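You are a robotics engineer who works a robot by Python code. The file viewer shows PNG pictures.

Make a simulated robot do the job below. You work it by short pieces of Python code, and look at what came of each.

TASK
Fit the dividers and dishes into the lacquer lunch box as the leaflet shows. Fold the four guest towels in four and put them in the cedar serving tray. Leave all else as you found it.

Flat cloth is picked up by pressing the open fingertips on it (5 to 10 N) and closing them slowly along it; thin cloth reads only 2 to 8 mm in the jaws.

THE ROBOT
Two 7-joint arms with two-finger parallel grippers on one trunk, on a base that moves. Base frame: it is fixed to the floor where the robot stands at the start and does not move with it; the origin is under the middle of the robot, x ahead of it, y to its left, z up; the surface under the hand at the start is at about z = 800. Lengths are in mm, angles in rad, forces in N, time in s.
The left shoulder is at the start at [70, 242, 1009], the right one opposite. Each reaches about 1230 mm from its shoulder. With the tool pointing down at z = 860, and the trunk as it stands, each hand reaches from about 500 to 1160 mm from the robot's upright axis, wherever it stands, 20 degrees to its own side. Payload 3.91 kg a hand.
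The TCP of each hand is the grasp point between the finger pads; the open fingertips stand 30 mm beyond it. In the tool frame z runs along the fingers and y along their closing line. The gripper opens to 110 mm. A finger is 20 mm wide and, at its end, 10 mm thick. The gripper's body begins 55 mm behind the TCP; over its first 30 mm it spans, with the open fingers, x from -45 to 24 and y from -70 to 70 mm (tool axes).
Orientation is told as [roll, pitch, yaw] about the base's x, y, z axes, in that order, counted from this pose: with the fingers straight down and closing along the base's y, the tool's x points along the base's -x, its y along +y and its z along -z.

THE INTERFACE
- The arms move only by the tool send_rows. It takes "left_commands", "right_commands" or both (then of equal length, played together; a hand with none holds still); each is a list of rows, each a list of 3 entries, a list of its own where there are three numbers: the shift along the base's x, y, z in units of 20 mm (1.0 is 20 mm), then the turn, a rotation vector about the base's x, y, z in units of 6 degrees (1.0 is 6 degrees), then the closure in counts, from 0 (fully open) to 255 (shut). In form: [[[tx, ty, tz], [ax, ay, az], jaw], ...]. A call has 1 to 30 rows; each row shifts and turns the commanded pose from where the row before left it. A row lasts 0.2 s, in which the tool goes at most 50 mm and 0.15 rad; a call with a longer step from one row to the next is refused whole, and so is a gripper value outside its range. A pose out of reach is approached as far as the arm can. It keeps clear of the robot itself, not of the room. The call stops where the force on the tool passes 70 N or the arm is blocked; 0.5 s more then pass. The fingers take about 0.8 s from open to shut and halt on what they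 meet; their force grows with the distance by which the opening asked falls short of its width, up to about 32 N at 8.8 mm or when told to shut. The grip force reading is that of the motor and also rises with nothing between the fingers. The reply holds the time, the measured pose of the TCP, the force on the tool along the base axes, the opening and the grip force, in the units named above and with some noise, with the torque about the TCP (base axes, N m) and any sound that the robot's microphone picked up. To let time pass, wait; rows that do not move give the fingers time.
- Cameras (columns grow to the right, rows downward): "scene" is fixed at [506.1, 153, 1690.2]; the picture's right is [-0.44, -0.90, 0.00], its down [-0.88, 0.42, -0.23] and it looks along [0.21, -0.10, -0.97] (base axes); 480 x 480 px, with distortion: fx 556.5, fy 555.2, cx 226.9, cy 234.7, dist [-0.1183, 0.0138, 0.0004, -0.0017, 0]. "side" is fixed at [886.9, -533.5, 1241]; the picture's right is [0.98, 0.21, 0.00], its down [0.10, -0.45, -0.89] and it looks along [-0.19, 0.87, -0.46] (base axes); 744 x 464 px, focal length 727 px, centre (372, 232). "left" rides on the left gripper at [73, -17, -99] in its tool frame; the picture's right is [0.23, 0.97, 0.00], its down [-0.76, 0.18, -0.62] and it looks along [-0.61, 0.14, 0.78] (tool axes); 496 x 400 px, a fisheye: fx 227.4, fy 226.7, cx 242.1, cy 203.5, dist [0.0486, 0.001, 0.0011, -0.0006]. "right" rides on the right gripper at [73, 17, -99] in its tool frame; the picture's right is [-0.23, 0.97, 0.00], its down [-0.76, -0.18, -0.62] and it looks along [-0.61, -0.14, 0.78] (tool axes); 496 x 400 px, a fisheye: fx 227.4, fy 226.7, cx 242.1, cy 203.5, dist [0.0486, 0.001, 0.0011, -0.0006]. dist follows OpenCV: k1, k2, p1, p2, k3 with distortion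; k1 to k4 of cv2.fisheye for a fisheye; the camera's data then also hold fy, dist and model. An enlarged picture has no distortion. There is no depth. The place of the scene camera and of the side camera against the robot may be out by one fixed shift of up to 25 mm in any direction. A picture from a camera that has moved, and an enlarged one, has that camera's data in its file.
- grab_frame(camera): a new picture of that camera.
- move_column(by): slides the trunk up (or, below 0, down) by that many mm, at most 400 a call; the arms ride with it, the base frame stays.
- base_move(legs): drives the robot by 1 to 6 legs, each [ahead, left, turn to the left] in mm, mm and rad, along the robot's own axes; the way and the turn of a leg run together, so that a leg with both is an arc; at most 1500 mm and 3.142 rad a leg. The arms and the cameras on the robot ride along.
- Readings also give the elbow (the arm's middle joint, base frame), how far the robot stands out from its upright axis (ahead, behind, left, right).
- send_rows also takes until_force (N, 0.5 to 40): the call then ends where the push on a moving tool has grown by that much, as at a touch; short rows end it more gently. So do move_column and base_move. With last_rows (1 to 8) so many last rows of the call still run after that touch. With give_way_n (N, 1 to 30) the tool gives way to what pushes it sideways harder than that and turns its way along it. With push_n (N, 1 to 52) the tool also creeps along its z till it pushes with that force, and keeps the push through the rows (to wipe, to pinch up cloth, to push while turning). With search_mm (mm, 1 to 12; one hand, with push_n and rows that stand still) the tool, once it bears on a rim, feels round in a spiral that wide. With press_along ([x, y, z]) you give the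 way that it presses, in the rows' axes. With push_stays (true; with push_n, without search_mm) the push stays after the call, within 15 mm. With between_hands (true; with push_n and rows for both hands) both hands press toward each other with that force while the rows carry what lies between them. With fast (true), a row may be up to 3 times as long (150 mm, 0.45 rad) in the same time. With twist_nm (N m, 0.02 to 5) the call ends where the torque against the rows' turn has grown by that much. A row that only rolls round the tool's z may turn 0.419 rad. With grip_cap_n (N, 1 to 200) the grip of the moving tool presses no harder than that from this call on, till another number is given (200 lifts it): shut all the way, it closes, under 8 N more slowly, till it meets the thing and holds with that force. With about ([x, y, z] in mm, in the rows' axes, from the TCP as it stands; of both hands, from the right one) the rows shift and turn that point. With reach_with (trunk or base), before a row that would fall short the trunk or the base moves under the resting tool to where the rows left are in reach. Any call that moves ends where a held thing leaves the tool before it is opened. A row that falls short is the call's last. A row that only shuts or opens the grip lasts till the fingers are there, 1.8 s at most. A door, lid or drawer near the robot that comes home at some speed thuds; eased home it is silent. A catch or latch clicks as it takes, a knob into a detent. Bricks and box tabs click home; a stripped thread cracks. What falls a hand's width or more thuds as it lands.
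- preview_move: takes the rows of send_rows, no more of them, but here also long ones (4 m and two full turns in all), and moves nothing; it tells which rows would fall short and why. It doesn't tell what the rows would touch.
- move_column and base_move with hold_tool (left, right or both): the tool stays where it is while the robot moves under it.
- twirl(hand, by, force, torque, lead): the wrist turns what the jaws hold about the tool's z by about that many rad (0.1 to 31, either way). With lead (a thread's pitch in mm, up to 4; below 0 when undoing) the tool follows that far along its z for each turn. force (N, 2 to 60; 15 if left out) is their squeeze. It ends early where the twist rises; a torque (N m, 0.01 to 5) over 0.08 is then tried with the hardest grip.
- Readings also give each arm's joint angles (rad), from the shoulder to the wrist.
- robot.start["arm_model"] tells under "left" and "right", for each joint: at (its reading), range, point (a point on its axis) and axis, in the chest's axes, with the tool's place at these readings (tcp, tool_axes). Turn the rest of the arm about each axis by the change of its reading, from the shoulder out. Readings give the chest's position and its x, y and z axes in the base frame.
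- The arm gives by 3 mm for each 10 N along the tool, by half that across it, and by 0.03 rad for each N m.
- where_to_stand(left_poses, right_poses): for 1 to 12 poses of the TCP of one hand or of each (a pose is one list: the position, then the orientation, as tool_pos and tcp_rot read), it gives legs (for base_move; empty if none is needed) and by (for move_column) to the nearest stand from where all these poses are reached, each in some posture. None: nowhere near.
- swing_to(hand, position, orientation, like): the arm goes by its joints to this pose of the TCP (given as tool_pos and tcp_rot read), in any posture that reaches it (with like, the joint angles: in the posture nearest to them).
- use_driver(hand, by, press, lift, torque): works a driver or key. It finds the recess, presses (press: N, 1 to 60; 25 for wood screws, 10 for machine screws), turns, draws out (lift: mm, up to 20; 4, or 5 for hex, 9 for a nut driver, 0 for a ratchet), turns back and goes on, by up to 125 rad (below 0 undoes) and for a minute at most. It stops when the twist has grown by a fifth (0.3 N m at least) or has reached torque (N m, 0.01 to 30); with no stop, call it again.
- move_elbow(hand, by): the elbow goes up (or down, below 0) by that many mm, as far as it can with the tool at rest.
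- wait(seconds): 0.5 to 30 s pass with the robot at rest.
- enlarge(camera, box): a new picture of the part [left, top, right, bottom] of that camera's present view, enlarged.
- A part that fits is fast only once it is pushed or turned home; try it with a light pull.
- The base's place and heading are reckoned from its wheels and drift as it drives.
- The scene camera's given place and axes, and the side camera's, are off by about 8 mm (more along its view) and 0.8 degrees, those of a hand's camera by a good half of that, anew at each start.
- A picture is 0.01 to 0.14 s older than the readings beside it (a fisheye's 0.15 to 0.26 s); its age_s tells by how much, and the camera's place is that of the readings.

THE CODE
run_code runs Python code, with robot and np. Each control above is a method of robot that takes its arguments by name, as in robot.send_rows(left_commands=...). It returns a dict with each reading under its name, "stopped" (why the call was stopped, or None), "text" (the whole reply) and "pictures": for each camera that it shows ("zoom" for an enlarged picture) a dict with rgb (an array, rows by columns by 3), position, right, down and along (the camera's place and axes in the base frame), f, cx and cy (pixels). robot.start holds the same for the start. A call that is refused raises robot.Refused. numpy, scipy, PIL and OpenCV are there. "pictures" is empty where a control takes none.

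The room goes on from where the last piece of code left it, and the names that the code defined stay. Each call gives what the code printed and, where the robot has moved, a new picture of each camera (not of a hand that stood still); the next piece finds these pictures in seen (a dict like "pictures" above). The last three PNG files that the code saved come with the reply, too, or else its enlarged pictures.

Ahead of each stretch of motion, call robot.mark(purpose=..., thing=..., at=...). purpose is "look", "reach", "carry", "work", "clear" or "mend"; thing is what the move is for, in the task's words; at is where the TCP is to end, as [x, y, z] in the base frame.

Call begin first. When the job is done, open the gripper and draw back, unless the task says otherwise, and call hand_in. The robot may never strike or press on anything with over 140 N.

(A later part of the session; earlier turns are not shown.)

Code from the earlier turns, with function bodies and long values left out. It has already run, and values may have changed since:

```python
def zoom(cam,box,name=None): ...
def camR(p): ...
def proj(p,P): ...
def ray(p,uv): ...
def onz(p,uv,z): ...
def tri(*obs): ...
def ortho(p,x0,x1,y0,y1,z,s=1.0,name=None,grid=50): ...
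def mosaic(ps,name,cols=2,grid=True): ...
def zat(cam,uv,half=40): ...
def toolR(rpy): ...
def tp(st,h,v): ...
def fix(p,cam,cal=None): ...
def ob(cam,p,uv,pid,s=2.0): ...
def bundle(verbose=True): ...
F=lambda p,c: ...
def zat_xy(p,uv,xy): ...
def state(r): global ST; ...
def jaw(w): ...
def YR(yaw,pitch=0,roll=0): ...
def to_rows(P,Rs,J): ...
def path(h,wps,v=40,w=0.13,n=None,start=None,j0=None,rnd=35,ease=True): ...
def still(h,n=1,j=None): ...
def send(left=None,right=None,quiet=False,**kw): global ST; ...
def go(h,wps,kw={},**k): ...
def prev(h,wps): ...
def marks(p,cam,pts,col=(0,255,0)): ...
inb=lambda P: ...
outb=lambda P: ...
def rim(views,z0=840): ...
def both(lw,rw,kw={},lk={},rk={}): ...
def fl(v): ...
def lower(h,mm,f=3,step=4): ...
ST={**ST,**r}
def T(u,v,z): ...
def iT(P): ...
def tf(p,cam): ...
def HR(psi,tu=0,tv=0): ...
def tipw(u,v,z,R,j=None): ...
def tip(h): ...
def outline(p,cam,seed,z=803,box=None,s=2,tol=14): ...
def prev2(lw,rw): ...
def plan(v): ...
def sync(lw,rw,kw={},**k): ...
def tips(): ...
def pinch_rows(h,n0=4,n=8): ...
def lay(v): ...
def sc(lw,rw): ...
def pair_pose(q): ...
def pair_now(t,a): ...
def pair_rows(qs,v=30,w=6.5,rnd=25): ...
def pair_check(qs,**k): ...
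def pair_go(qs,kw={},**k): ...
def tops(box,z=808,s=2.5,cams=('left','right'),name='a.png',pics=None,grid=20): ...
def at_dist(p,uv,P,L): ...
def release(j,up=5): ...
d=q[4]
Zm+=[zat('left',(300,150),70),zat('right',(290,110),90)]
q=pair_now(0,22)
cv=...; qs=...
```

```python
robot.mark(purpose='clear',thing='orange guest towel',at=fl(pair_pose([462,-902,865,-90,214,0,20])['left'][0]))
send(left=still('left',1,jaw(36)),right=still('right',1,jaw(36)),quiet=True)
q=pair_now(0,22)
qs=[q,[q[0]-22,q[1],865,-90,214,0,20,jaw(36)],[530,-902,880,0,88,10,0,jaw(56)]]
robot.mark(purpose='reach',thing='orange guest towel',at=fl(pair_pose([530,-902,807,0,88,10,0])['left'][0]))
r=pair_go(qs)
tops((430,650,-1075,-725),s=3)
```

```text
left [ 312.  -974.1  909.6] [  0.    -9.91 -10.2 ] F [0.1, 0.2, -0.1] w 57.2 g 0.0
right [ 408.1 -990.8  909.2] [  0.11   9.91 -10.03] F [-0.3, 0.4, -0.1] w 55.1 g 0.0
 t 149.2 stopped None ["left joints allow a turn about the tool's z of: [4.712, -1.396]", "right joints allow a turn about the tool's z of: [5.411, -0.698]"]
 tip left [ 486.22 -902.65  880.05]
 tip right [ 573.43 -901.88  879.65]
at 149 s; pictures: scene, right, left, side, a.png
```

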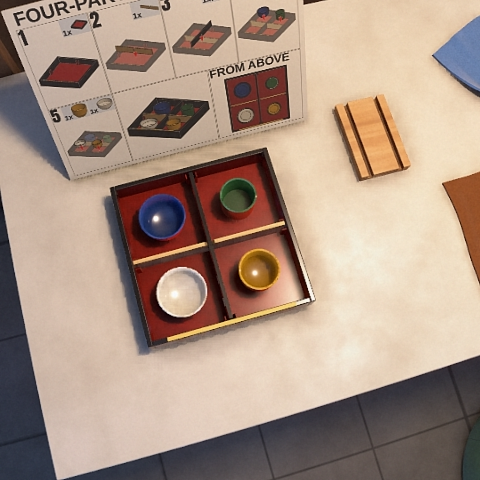

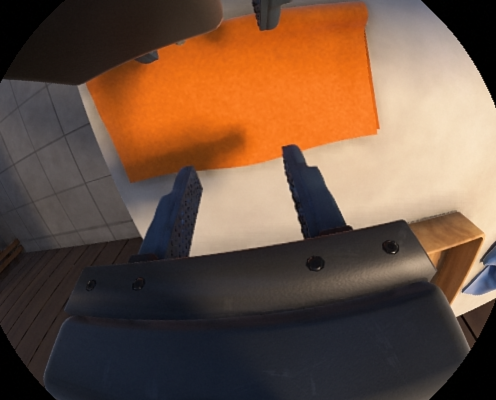

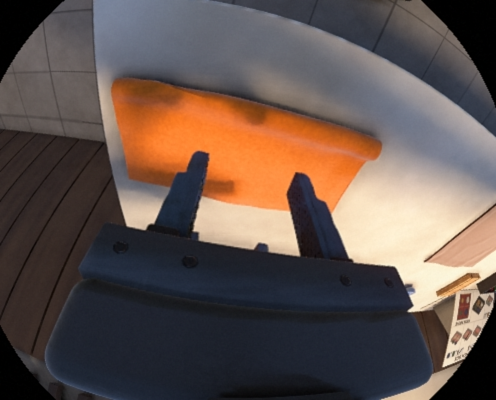

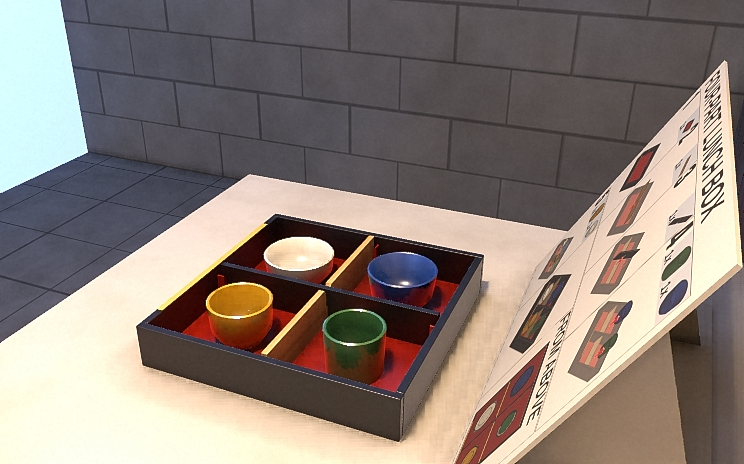

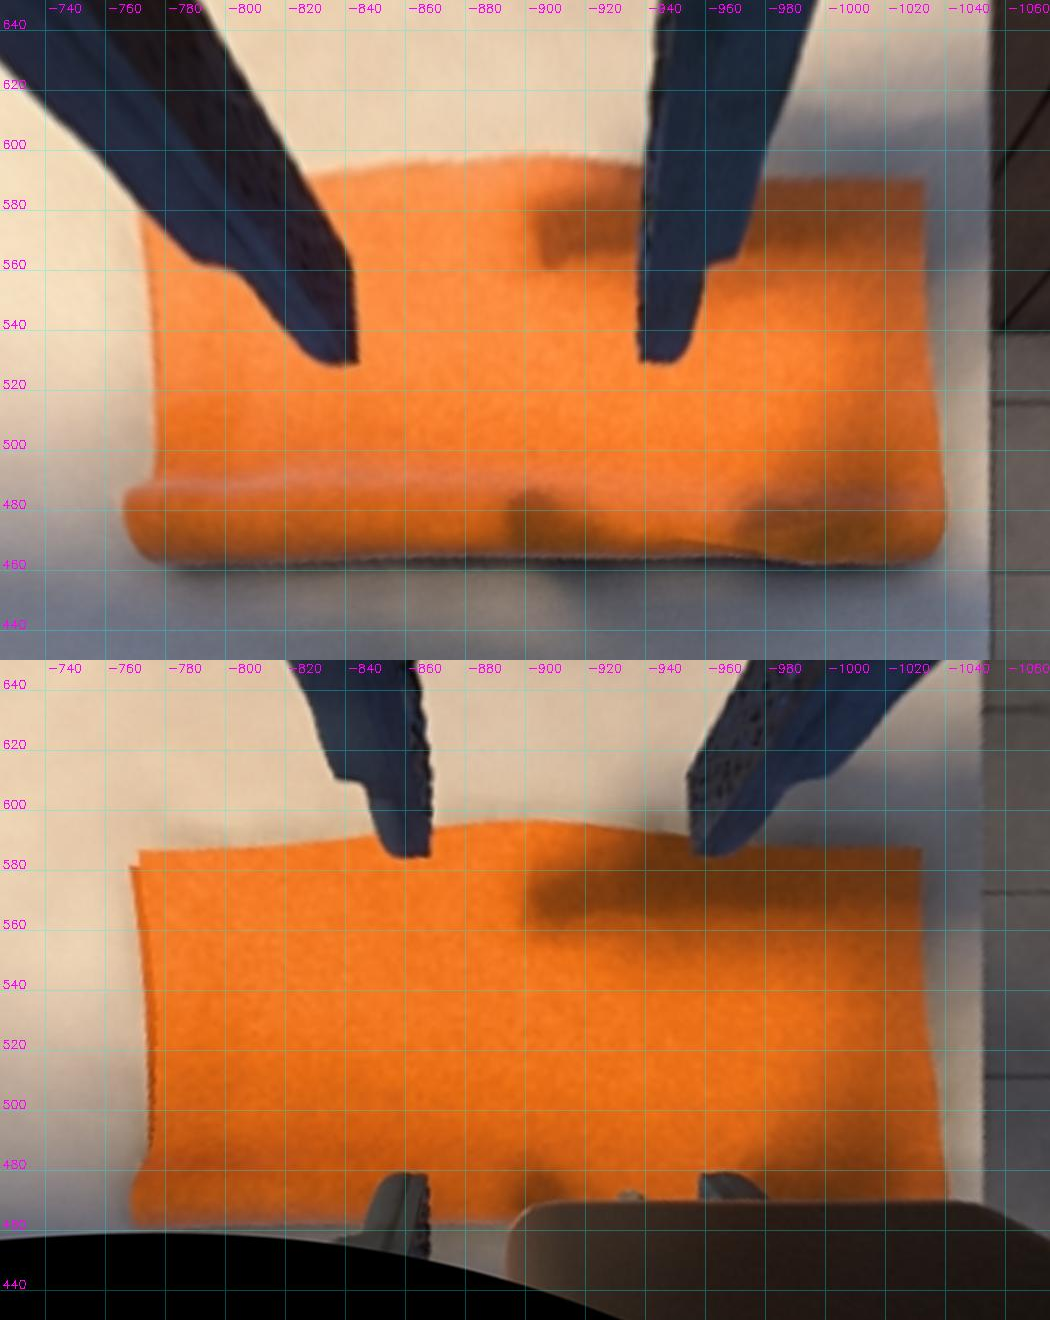

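```python
q=pair_now(10,0); q2=[524,-897,816,2,84,10,0,jaw(56)]
r=pair_go([q,q2],v=25)
robot.mark(purpose='work',thing='orange guest towel',at=fl(pair_pose(q2)['left'][0]-[0,0,8]))
r=send(left=pinch_rows('left',3,8),right=pinch_rows('right',3,8),push_n=7); tips()
tops((430,650,-1075,-725),s=3)
mosaic([zat('left',(250,150),70),zat('right',(240,150),70)],'b.png')
```

```text
left [ 308.5 -968.9  845.1] [-0.11 -9.8  -8.31] F [0.0, 0.2, 0.0] w 54.4 g 0.0
right [ 402.  -982.6  845.6] [ 0.11 10.2  -8.19] F [-0.4, 0.4, -0.2] w 55.1 g 0.1
 t 150.6 stopped None ["left joints allow a turn about the tool's z of: [4.887, -1.222]", "right joints allow a turn about the tool's z of: [5.236, -0.698]"]
 tip left [ 481.79 -898.05  815.54]
 tip right [ 565.82 -895.08  816.07]
left [ 310.  -969.4  837.6] [ 0.11 -9.91 -8.31] F [0.5, -1.0, 6.9] w 8.6 g 23.0
right [ 400.1 -982.6  837.1] [-0.11  9.91 -8.42] F [-2.3, 0.1, 7.9] w 8.3 g 32.0
 t 154.8 stopped None ["left joints allow a turn about the tool's z of: [4.887, -1.222]", "right joints allow a turn about the tool's z of: [5.236, -0.698]"]
 tip left [ 483.41 -898.16  808.05]
 tip right [ 564.1  -895.51  807.55]
at 155 s; pictures: scene, right, left, side, a.png, b.png
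```

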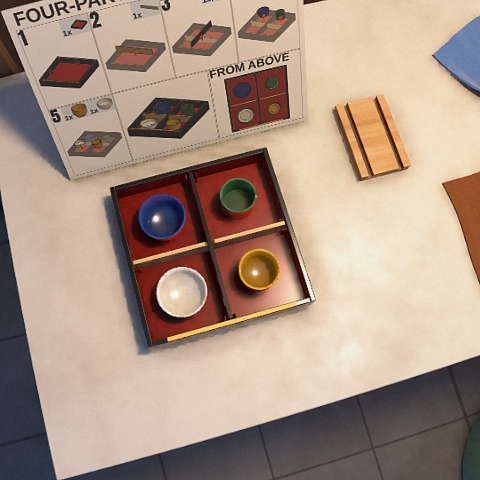

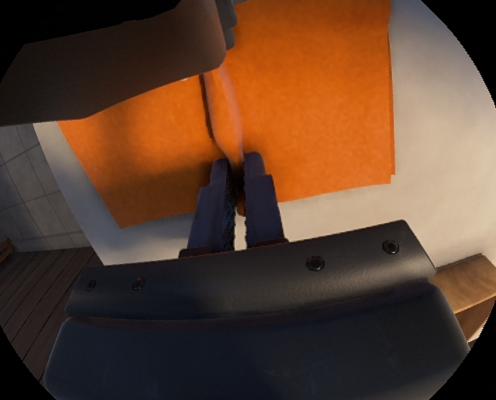

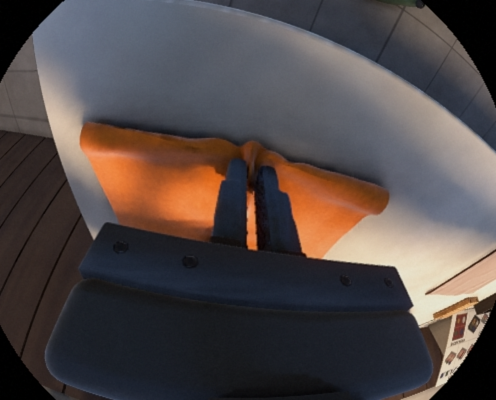

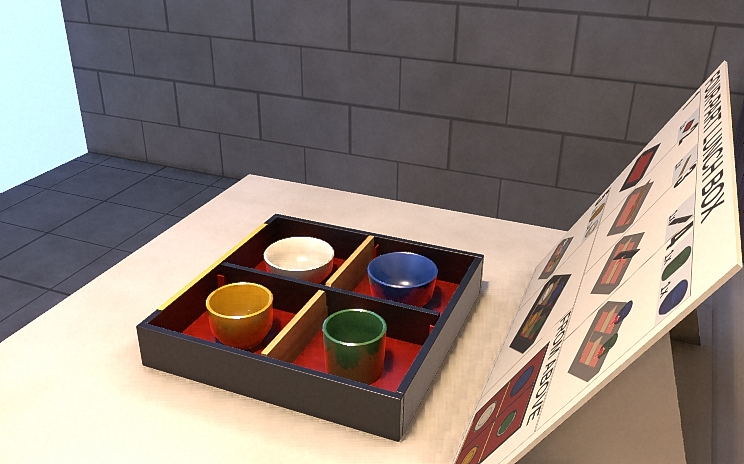

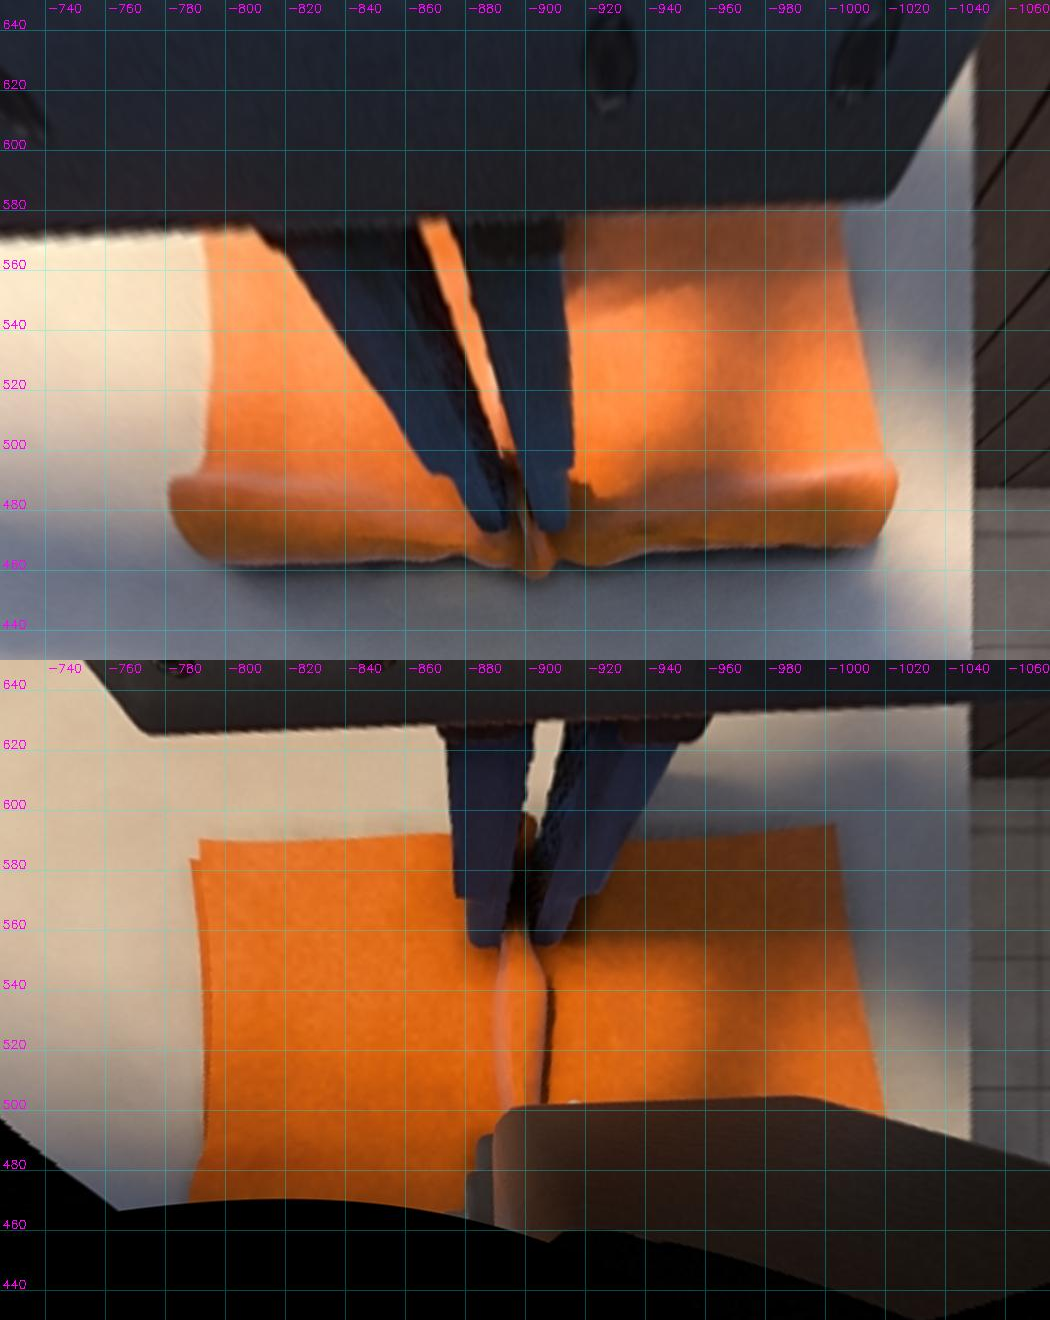

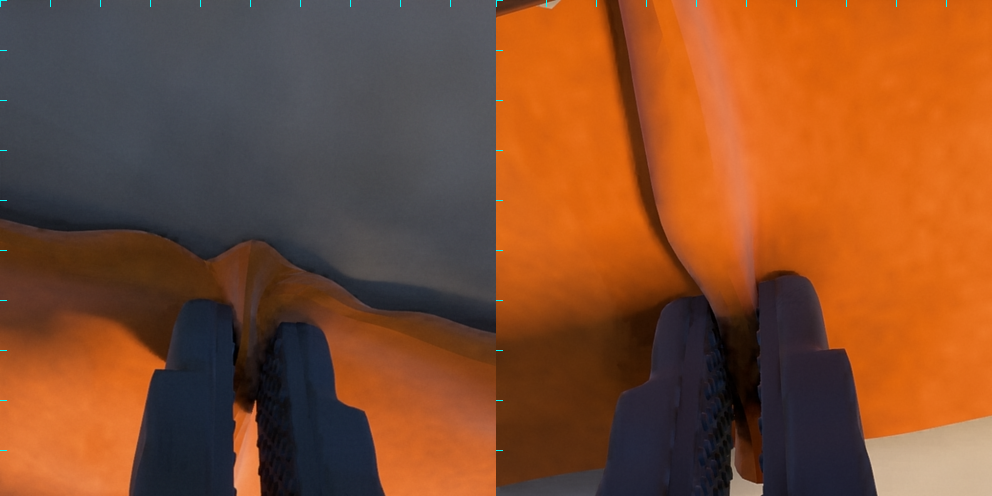

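```python
q=pair_now(10,0); d=q[4]; cv=-900
qs=[q,[q[0],q[1],850,q[3],d,10,0,255],[540,cv,940,-8,d,10,0,255],[620,cv,990,-35,d,10,5,255],[800,cv,990,-80,d,10,20,255],[975,cv,975,-90,d,10,30,255],[992,cv,925,-90,d,10,33,255]]
c=pair_check(qs,v=32,rnd=35); print(c); assert 'every row' in c[1]
robot.mark(purpose='carry',thing='orange guest towel',at=fl(pair_pose([890,cv,826,-90,d,10,28])['left'][0]))
r=pair_go(qs,v=32,rnd=35)
mosaic([zat('left',(220,125),80),zat('right',(215,130),80)],'a.png')
```

```text
(25, 'every row is in reach')
left [  808.4 -1015.4   946.5] [  33.12   -8.42 -105.83] F [0.0, 0.4, 0.1] w 5.0 g 32.1
right [  791.9 -1104.4   948. ] [ 33.29   8.59 -94.82] F [0.2, 0.5, -0.2] w 6.8 g 26.9
 t 160.3 stopped None ["left joints allow a turn about the tool's z of: [2.269, -3.665]", "right joints allow a turn about the tool's z of: [4.363, -1.745]"]
 tip left [ 992.81 -859.83  921.64]
 tip right [ 992.55 -939.8   923.2 ]
at 161 s; pictures: scene, right, left, side, a.png
```

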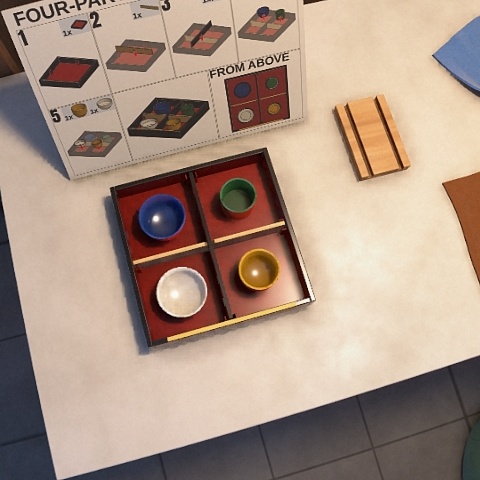

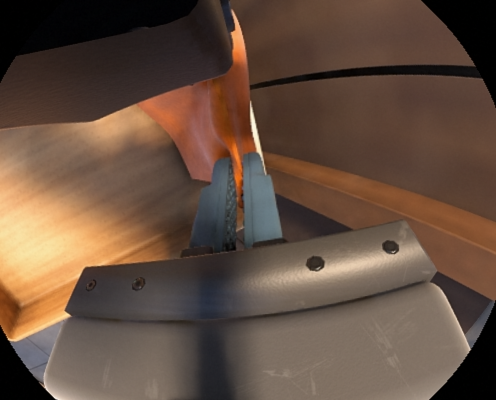

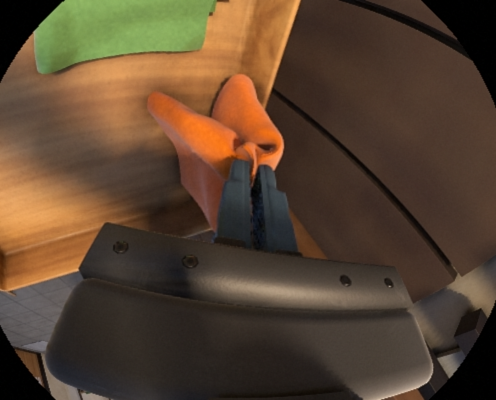

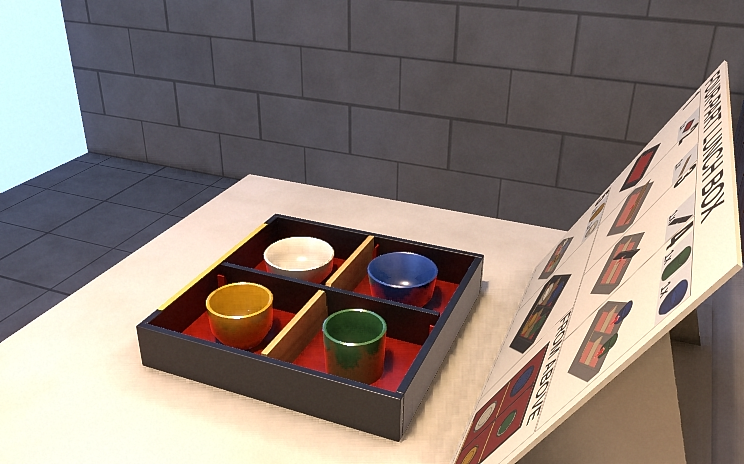

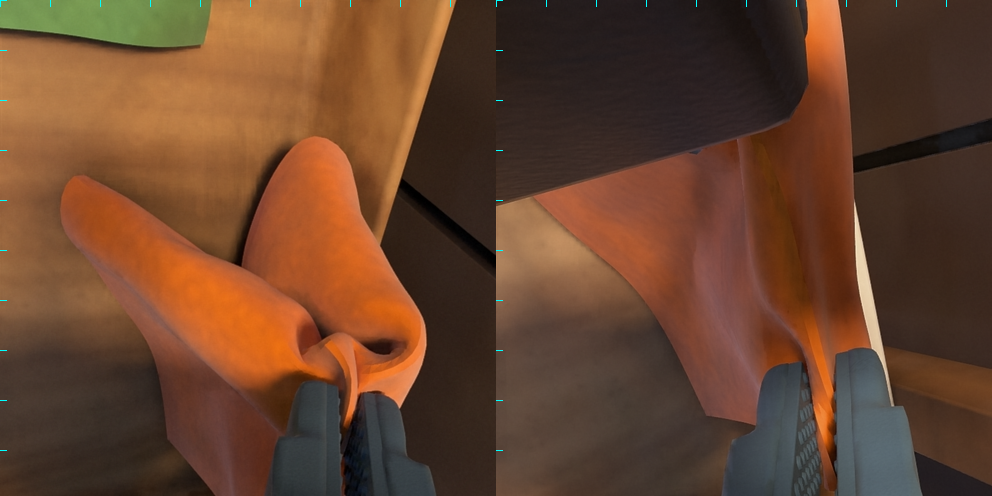

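```python
pl=tf(seen['left'],'left'); pr=tf(seen['right'],'right')
print('near half fold corner',at_dist(pl,(151,97),tip('left'),115),'far',at_dist(pl,(240,77),tip('left'),108))
print('near half open corner',tri((pl,(181,183)),(pr,(192,179))))
q=pair_now(10,33)
print(pair_check([q,[1036,-900,924,-90,q[4],10,33,255],[1032,-900,903,-90,q[4],10,33,255],[985,-900,895,-90,q[4],10,33,255]]))
```

```text
near half fold corner [ 948.86 -850.58  815.78] far [1029.31 -830.14  824.43]
near half open corner (array([ 984.61, -972.31,  811.63]), [0.5, 0.5])
(5, 'every row is in reach')
at 161 s; pictures: scene, side
```

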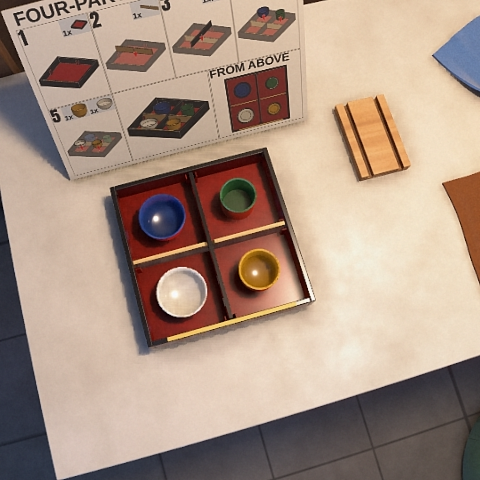

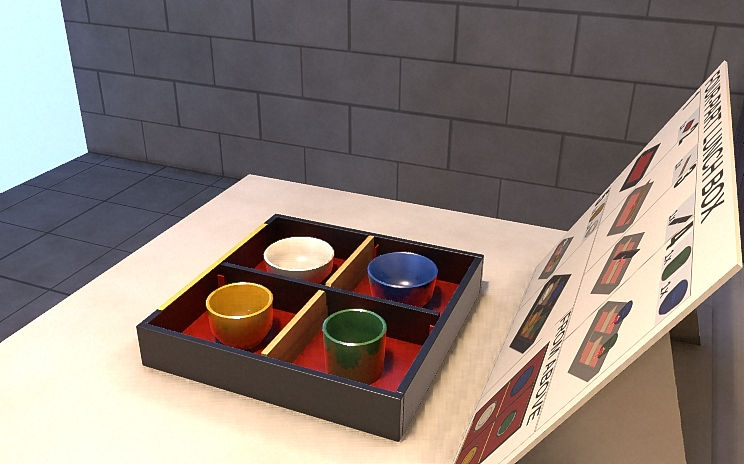

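```python
q=pair_now(10,33); d=q[4]
qs=[q,[1038,cv,932,-90,d,10,33,255],[1036,cv,905,-90,d,10,33,255],[985,cv,897,-90,d,10,33,255],[945,cv,884,-90,d,10,31,255]]
r=pair_go(qs,v=13,w=4,rnd=14)
mosaic([zat('left',(250,125),80),zat('right',(240,130),80)],'a.png')
```

```text
left [  761.3 -1007.    909.8] [  31.51   -8.48 -105.2 ] F [-0.1, 0.3, -0.1] w 5.0 g 32.1
right [  746.  -1096.1   909.1] [ 31.8    8.59 -94.88] F [-0.1, 0.6, -0.1] w 6.8 g 26.6
 t 164.7 stopped None ["left joints allow a turn about the tool's z of: [2.443, -3.491]", "right joints allow a turn about the tool's z of: [4.189, -1.92]"]
 tip left [ 944.31 -859.83  884.5 ]
 tip right [ 945.25 -939.85  883.89]
at 165 s; pictures: scene, right, left, side, a.png
```

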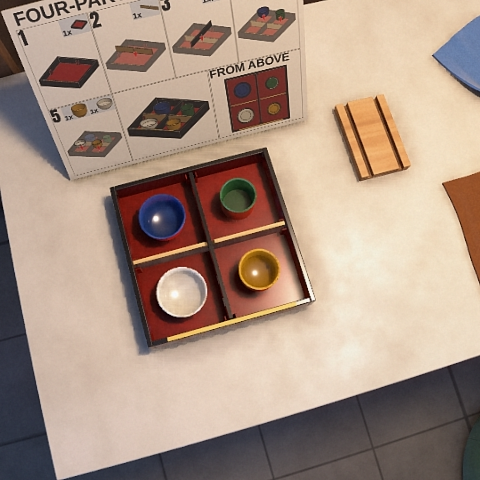

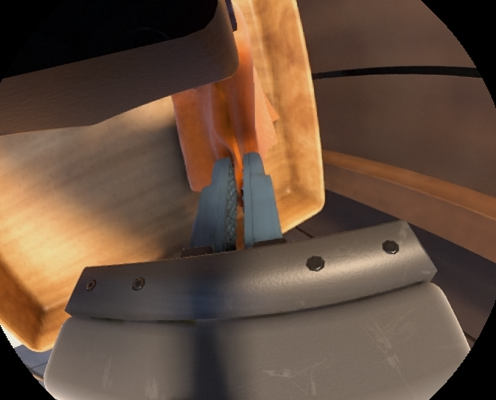

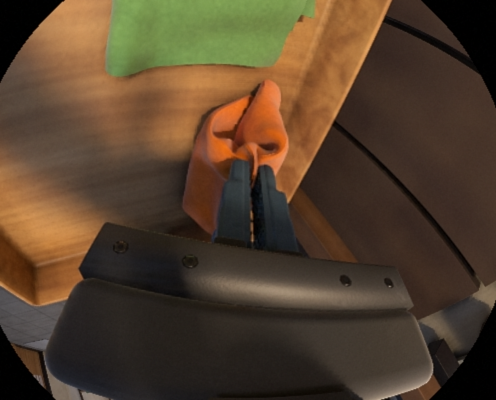

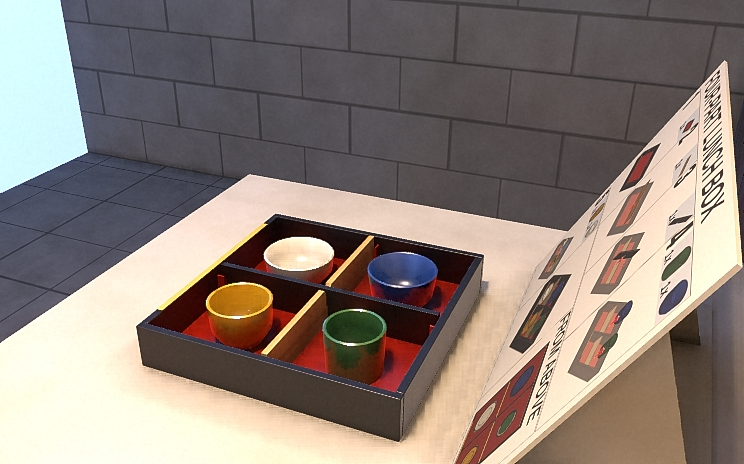

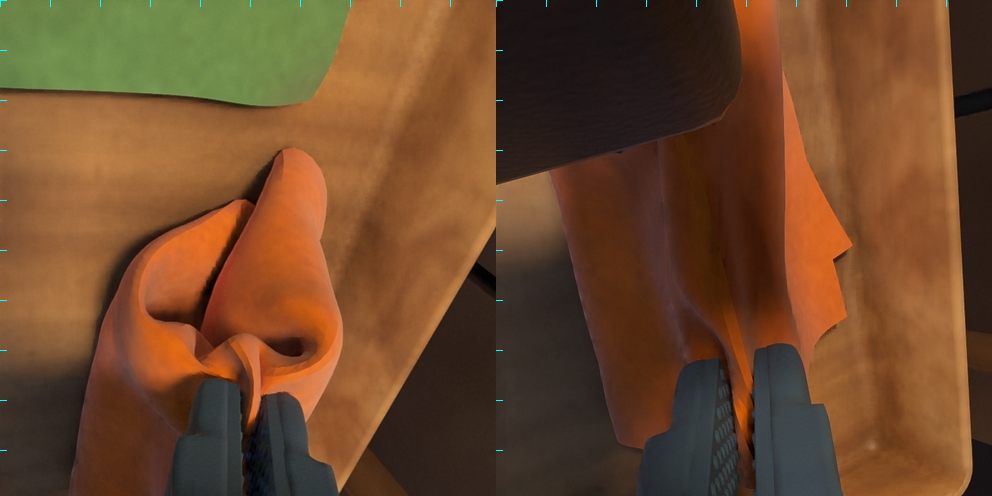

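```python
pl=tf(seen['left'],'left'); print(onz(pl,[(250,96),(270,80)],812))
q=pair_now(10,31); d=q[4]
qs=[q,[903,cv,848,-90,d,10,30,255],[885,cv,826,-90,d,10,28,255]]
r=pair_go(qs,v=13,w=4,rnd=14)
mosaic([zat('left',(290,135),80),zat('right',(280,110),90)],'a.png')
```

```text
[[ 977.45 -838.21  812.  ]
 [ 993.53 -821.55  812.  ]]
left [ 704.2 -996.4  852.5] [  28.3   -9.  -105.2] F [0.0, 0.1, 1.0] w 5.0 g 31.9
right [  688.1 -1086.    852. ] [ 28.42   8.82 -95.51] F [0.2, 1.3, 1.3] w 6.8 g 27.7
 t 167.3 stopped None ["left joints allow a turn about the tool's z of: [2.618, -3.84]", "right joints allow a turn about the tool's z of: [4.014, -1.92]"]
 tip left [ 884.75 -859.84  826.41]
 tip right [ 884.99 -940.32  825.93]
at 167 s; pictures: scene, right, left, side, a.png
```

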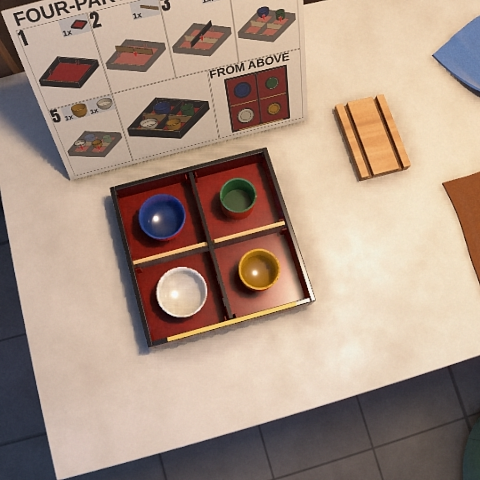

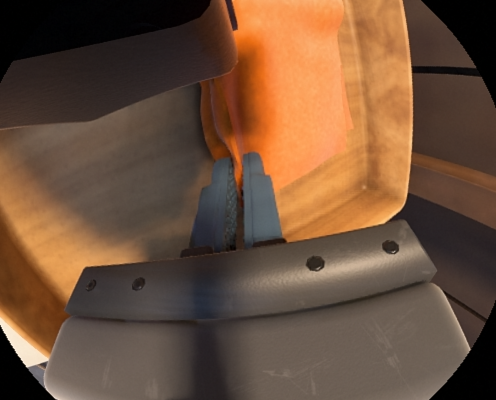

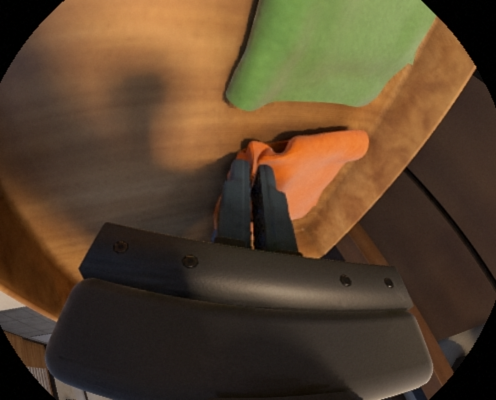

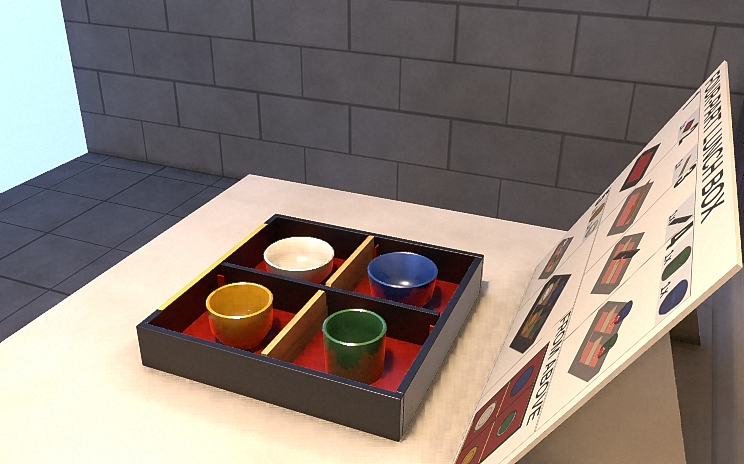

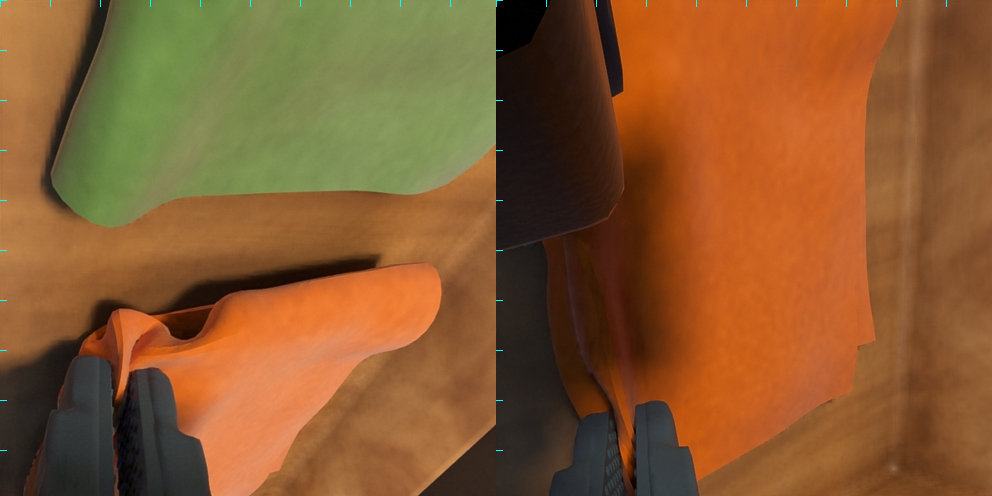

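```python
robot.mark(purpose='clear',thing='orange guest towel',at=fl(pair_pose([830,-830,940,-90,150,5,12])['left'][0]))
release(jaw(36))
q=pair_now(10,28)
r=pair_go([q,[q[0]-26,q[1],872,-90,d,10,25,jaw(36)],[830,-830,940,-90,150,5,12,jaw(56)]],v=25)
tops((820,1060,-1030,-630),z=818,s=2.6)
mosaic([zat('left',(320,130),90),zat('right',(310,110),90)],'b.png')
```

```text
left [ 676.8 -888.4  969.6] [  12.09   -5.1  -101.59] F [0.2, 0.3, -0.1] w 57.2 g 0.0
right [  648.7 -1040.8   969.7] [ 11.69   4.93 -99.18] F [-0.1, 0.8, -0.2] w 56.9 g 0.0
 t 171.1 stopped None ["left joints allow a turn about the tool's z of: [2.443, -3.491]", "right joints allow a turn about the tool's z of: [4.014, -2.094]"]
 tip left [ 830.89 -755.9   940.38]
 tip right [ 830.29 -905.47  940.43]
at 171 s; pictures: scene, right, left, side, a.png, b.png
```

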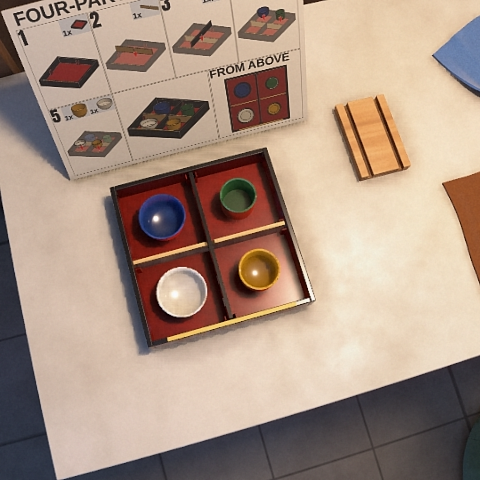

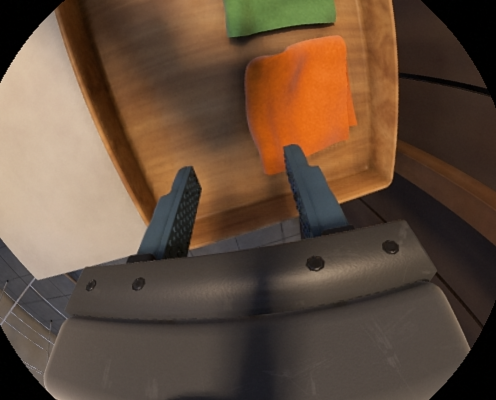

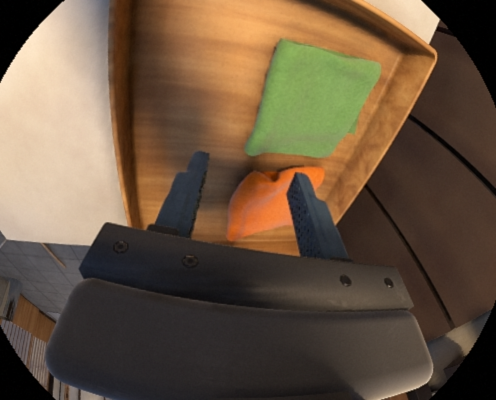

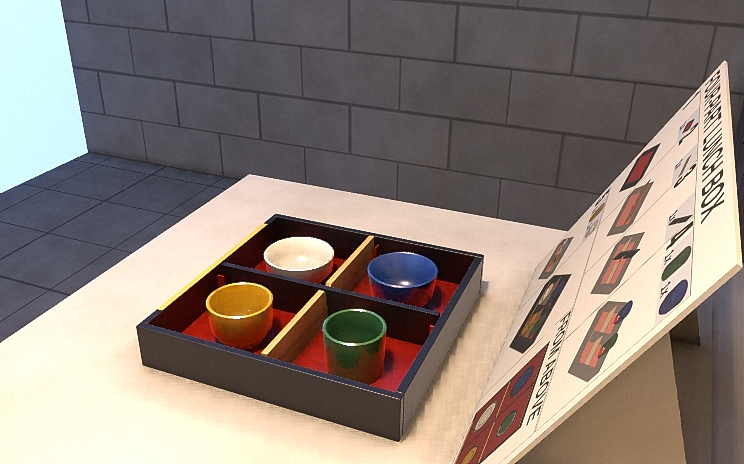

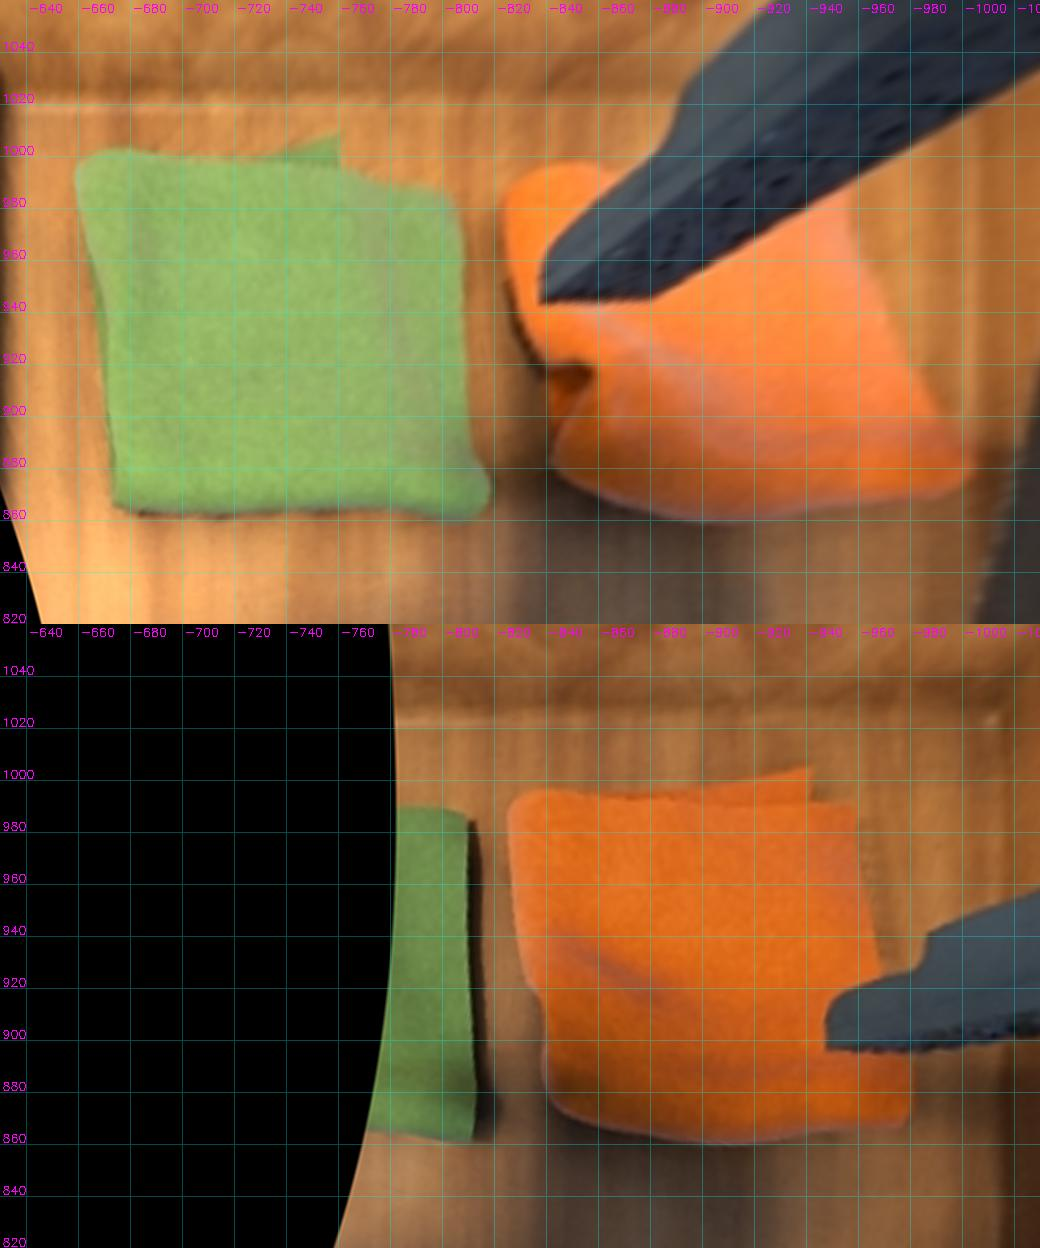

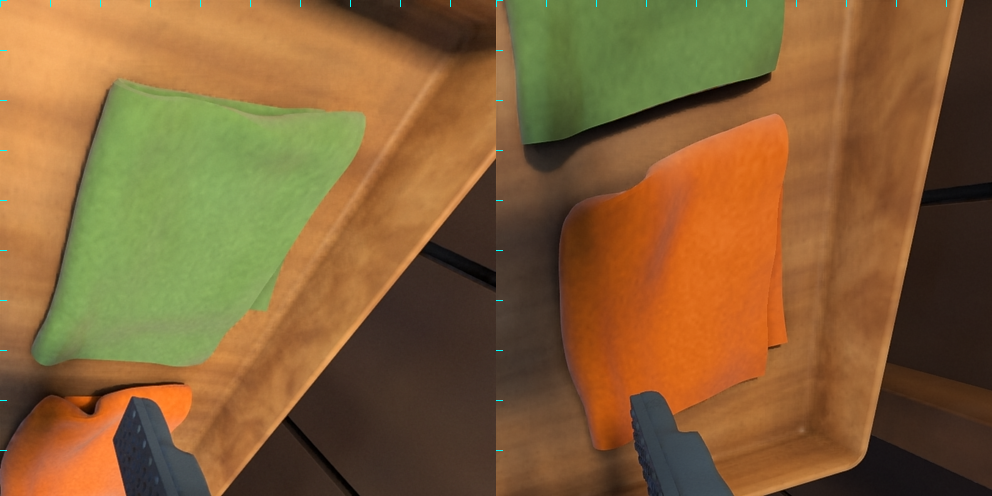

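```python
q=pair_now(5,12)
qs=[q,[600,-400,930,-90,214,0,0,jaw(56)],[547,-322,885,-90,214,0,0,jaw(56)],[547,-322,840,-90,214,0,0,jaw(56)]]
robot.mark(purpose='reach',thing='brown guest towel',at=fl(pair_pose([547,-322,804,-90,214,0,0])['left'][0]))
c=pair_check(qs,v=42,rnd=40); print(c); assert 'every' in c[1]
r=pair_go(qs,v=42,rnd=40)
tops((380,720,-500,-150),z=804,s=2.2)
```

```text
(17, 'every row is in reach')
left [ 499.4 -309.7  869.4] [   0.      0.23 -100.32] F [-0.2, -0.1, -0.3] w 57.2 g 0.2
right [ 461.5 -521.   870. ] [   0.11    0.11 -100.61] F [-0.1, 0.6, 0.0] w 56.9 g 0.0
 t 175.7 stopped None ["left joints allow a turn about the tool's z of: [2.269, -3.665]", "right joints allow a turn about the tool's z of: [3.665, -2.967]"]
 tip left [ 546.71 -215.35  839.4 ]
 tip right [ 547.24 -430.08  840.  ]
at 176 s; pictures: scene, right, left, side, a.png
```

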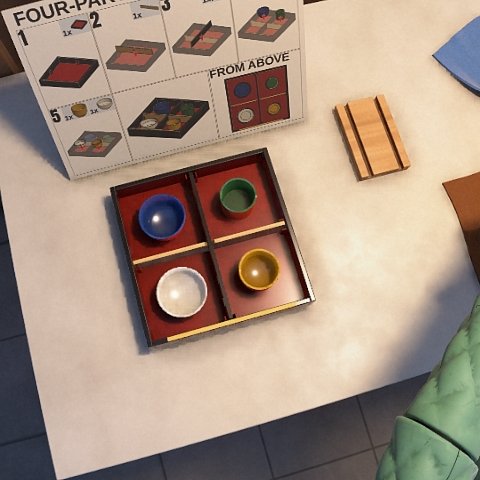

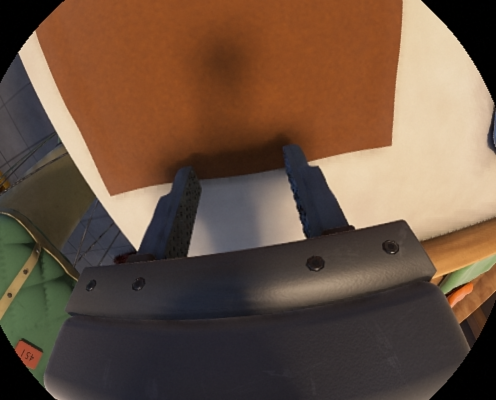

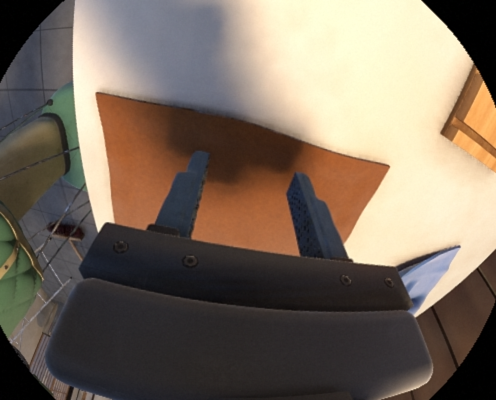

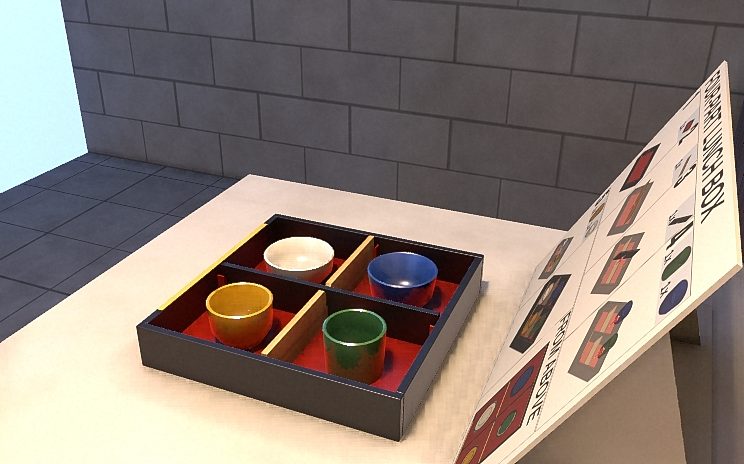

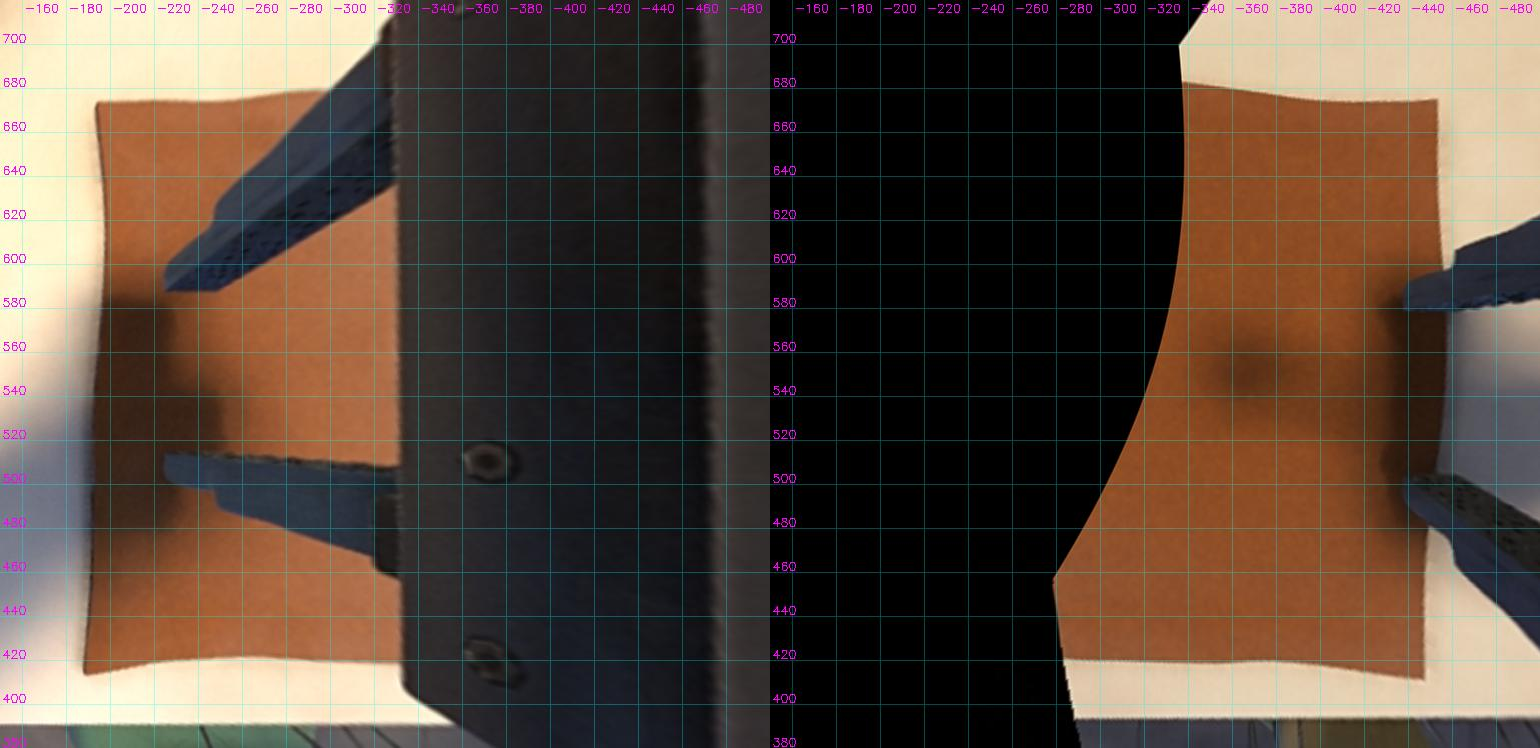

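```python
r=sync([tipw(548.5,-216,808,HR(-90))],[tipw(548,-431,808,HR(-90))],v=20); tips()
robot.mark(purpose='work',thing='brown guest towel',at=fl(T(548.5,-216,834)))
r=send(left=pinch_rows('left',3,8),right=pinch_rows('right',3,8),push_n=7); tips()
tops((380,720,-500,-150),z=804,s=2.2)
mosaic([zat('left',(250,150),60),zat('right',(240,170),60)],'b.png')
```

```text
left [ 500.8 -310.   837.9] [   0.      0.23 -100.32] F [0.0, -0.1, 0.1] w 57.2 g 0.0
right [ 462.1 -520.4  838.3] [   0.11    0.   -100.1 ] F [-0.2, 0.4, 0.2] w 56.9 g 0.0
 t 177.5 stopped None ["left joints allow a turn about the tool's z of: [2.269, -3.665]", "right joints allow a turn about the tool's z of: [3.491, -2.967]"]
 tip left [ 548.14 -215.39  807.9 ]
 tip right [ 547.72 -429.44  808.3 ]
left [ 500.9 -310.1  833.2] [   0.     -0.11 -100.21] F [0.4, -0.2, 6.5] w 8.6 g 7.5
right [ 461.7 -520.4  834. ] [   0.4    0.  -100.1] F [-0.3, -0.5, 6.9] w 8.3 g 7.7
 t 186.3 stopped None ["left joints allow a turn about the tool's z of: [2.269, -3.665]", "right joints allow a turn about the tool's z of: [3.491, -2.967]"]
 tip left [ 548.25 -215.65  803.2 ]
 tip right [ 547.48 -429.51  804.  ]
at 186 s; pictures: scene, right, left, side, a.png, b.png
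```

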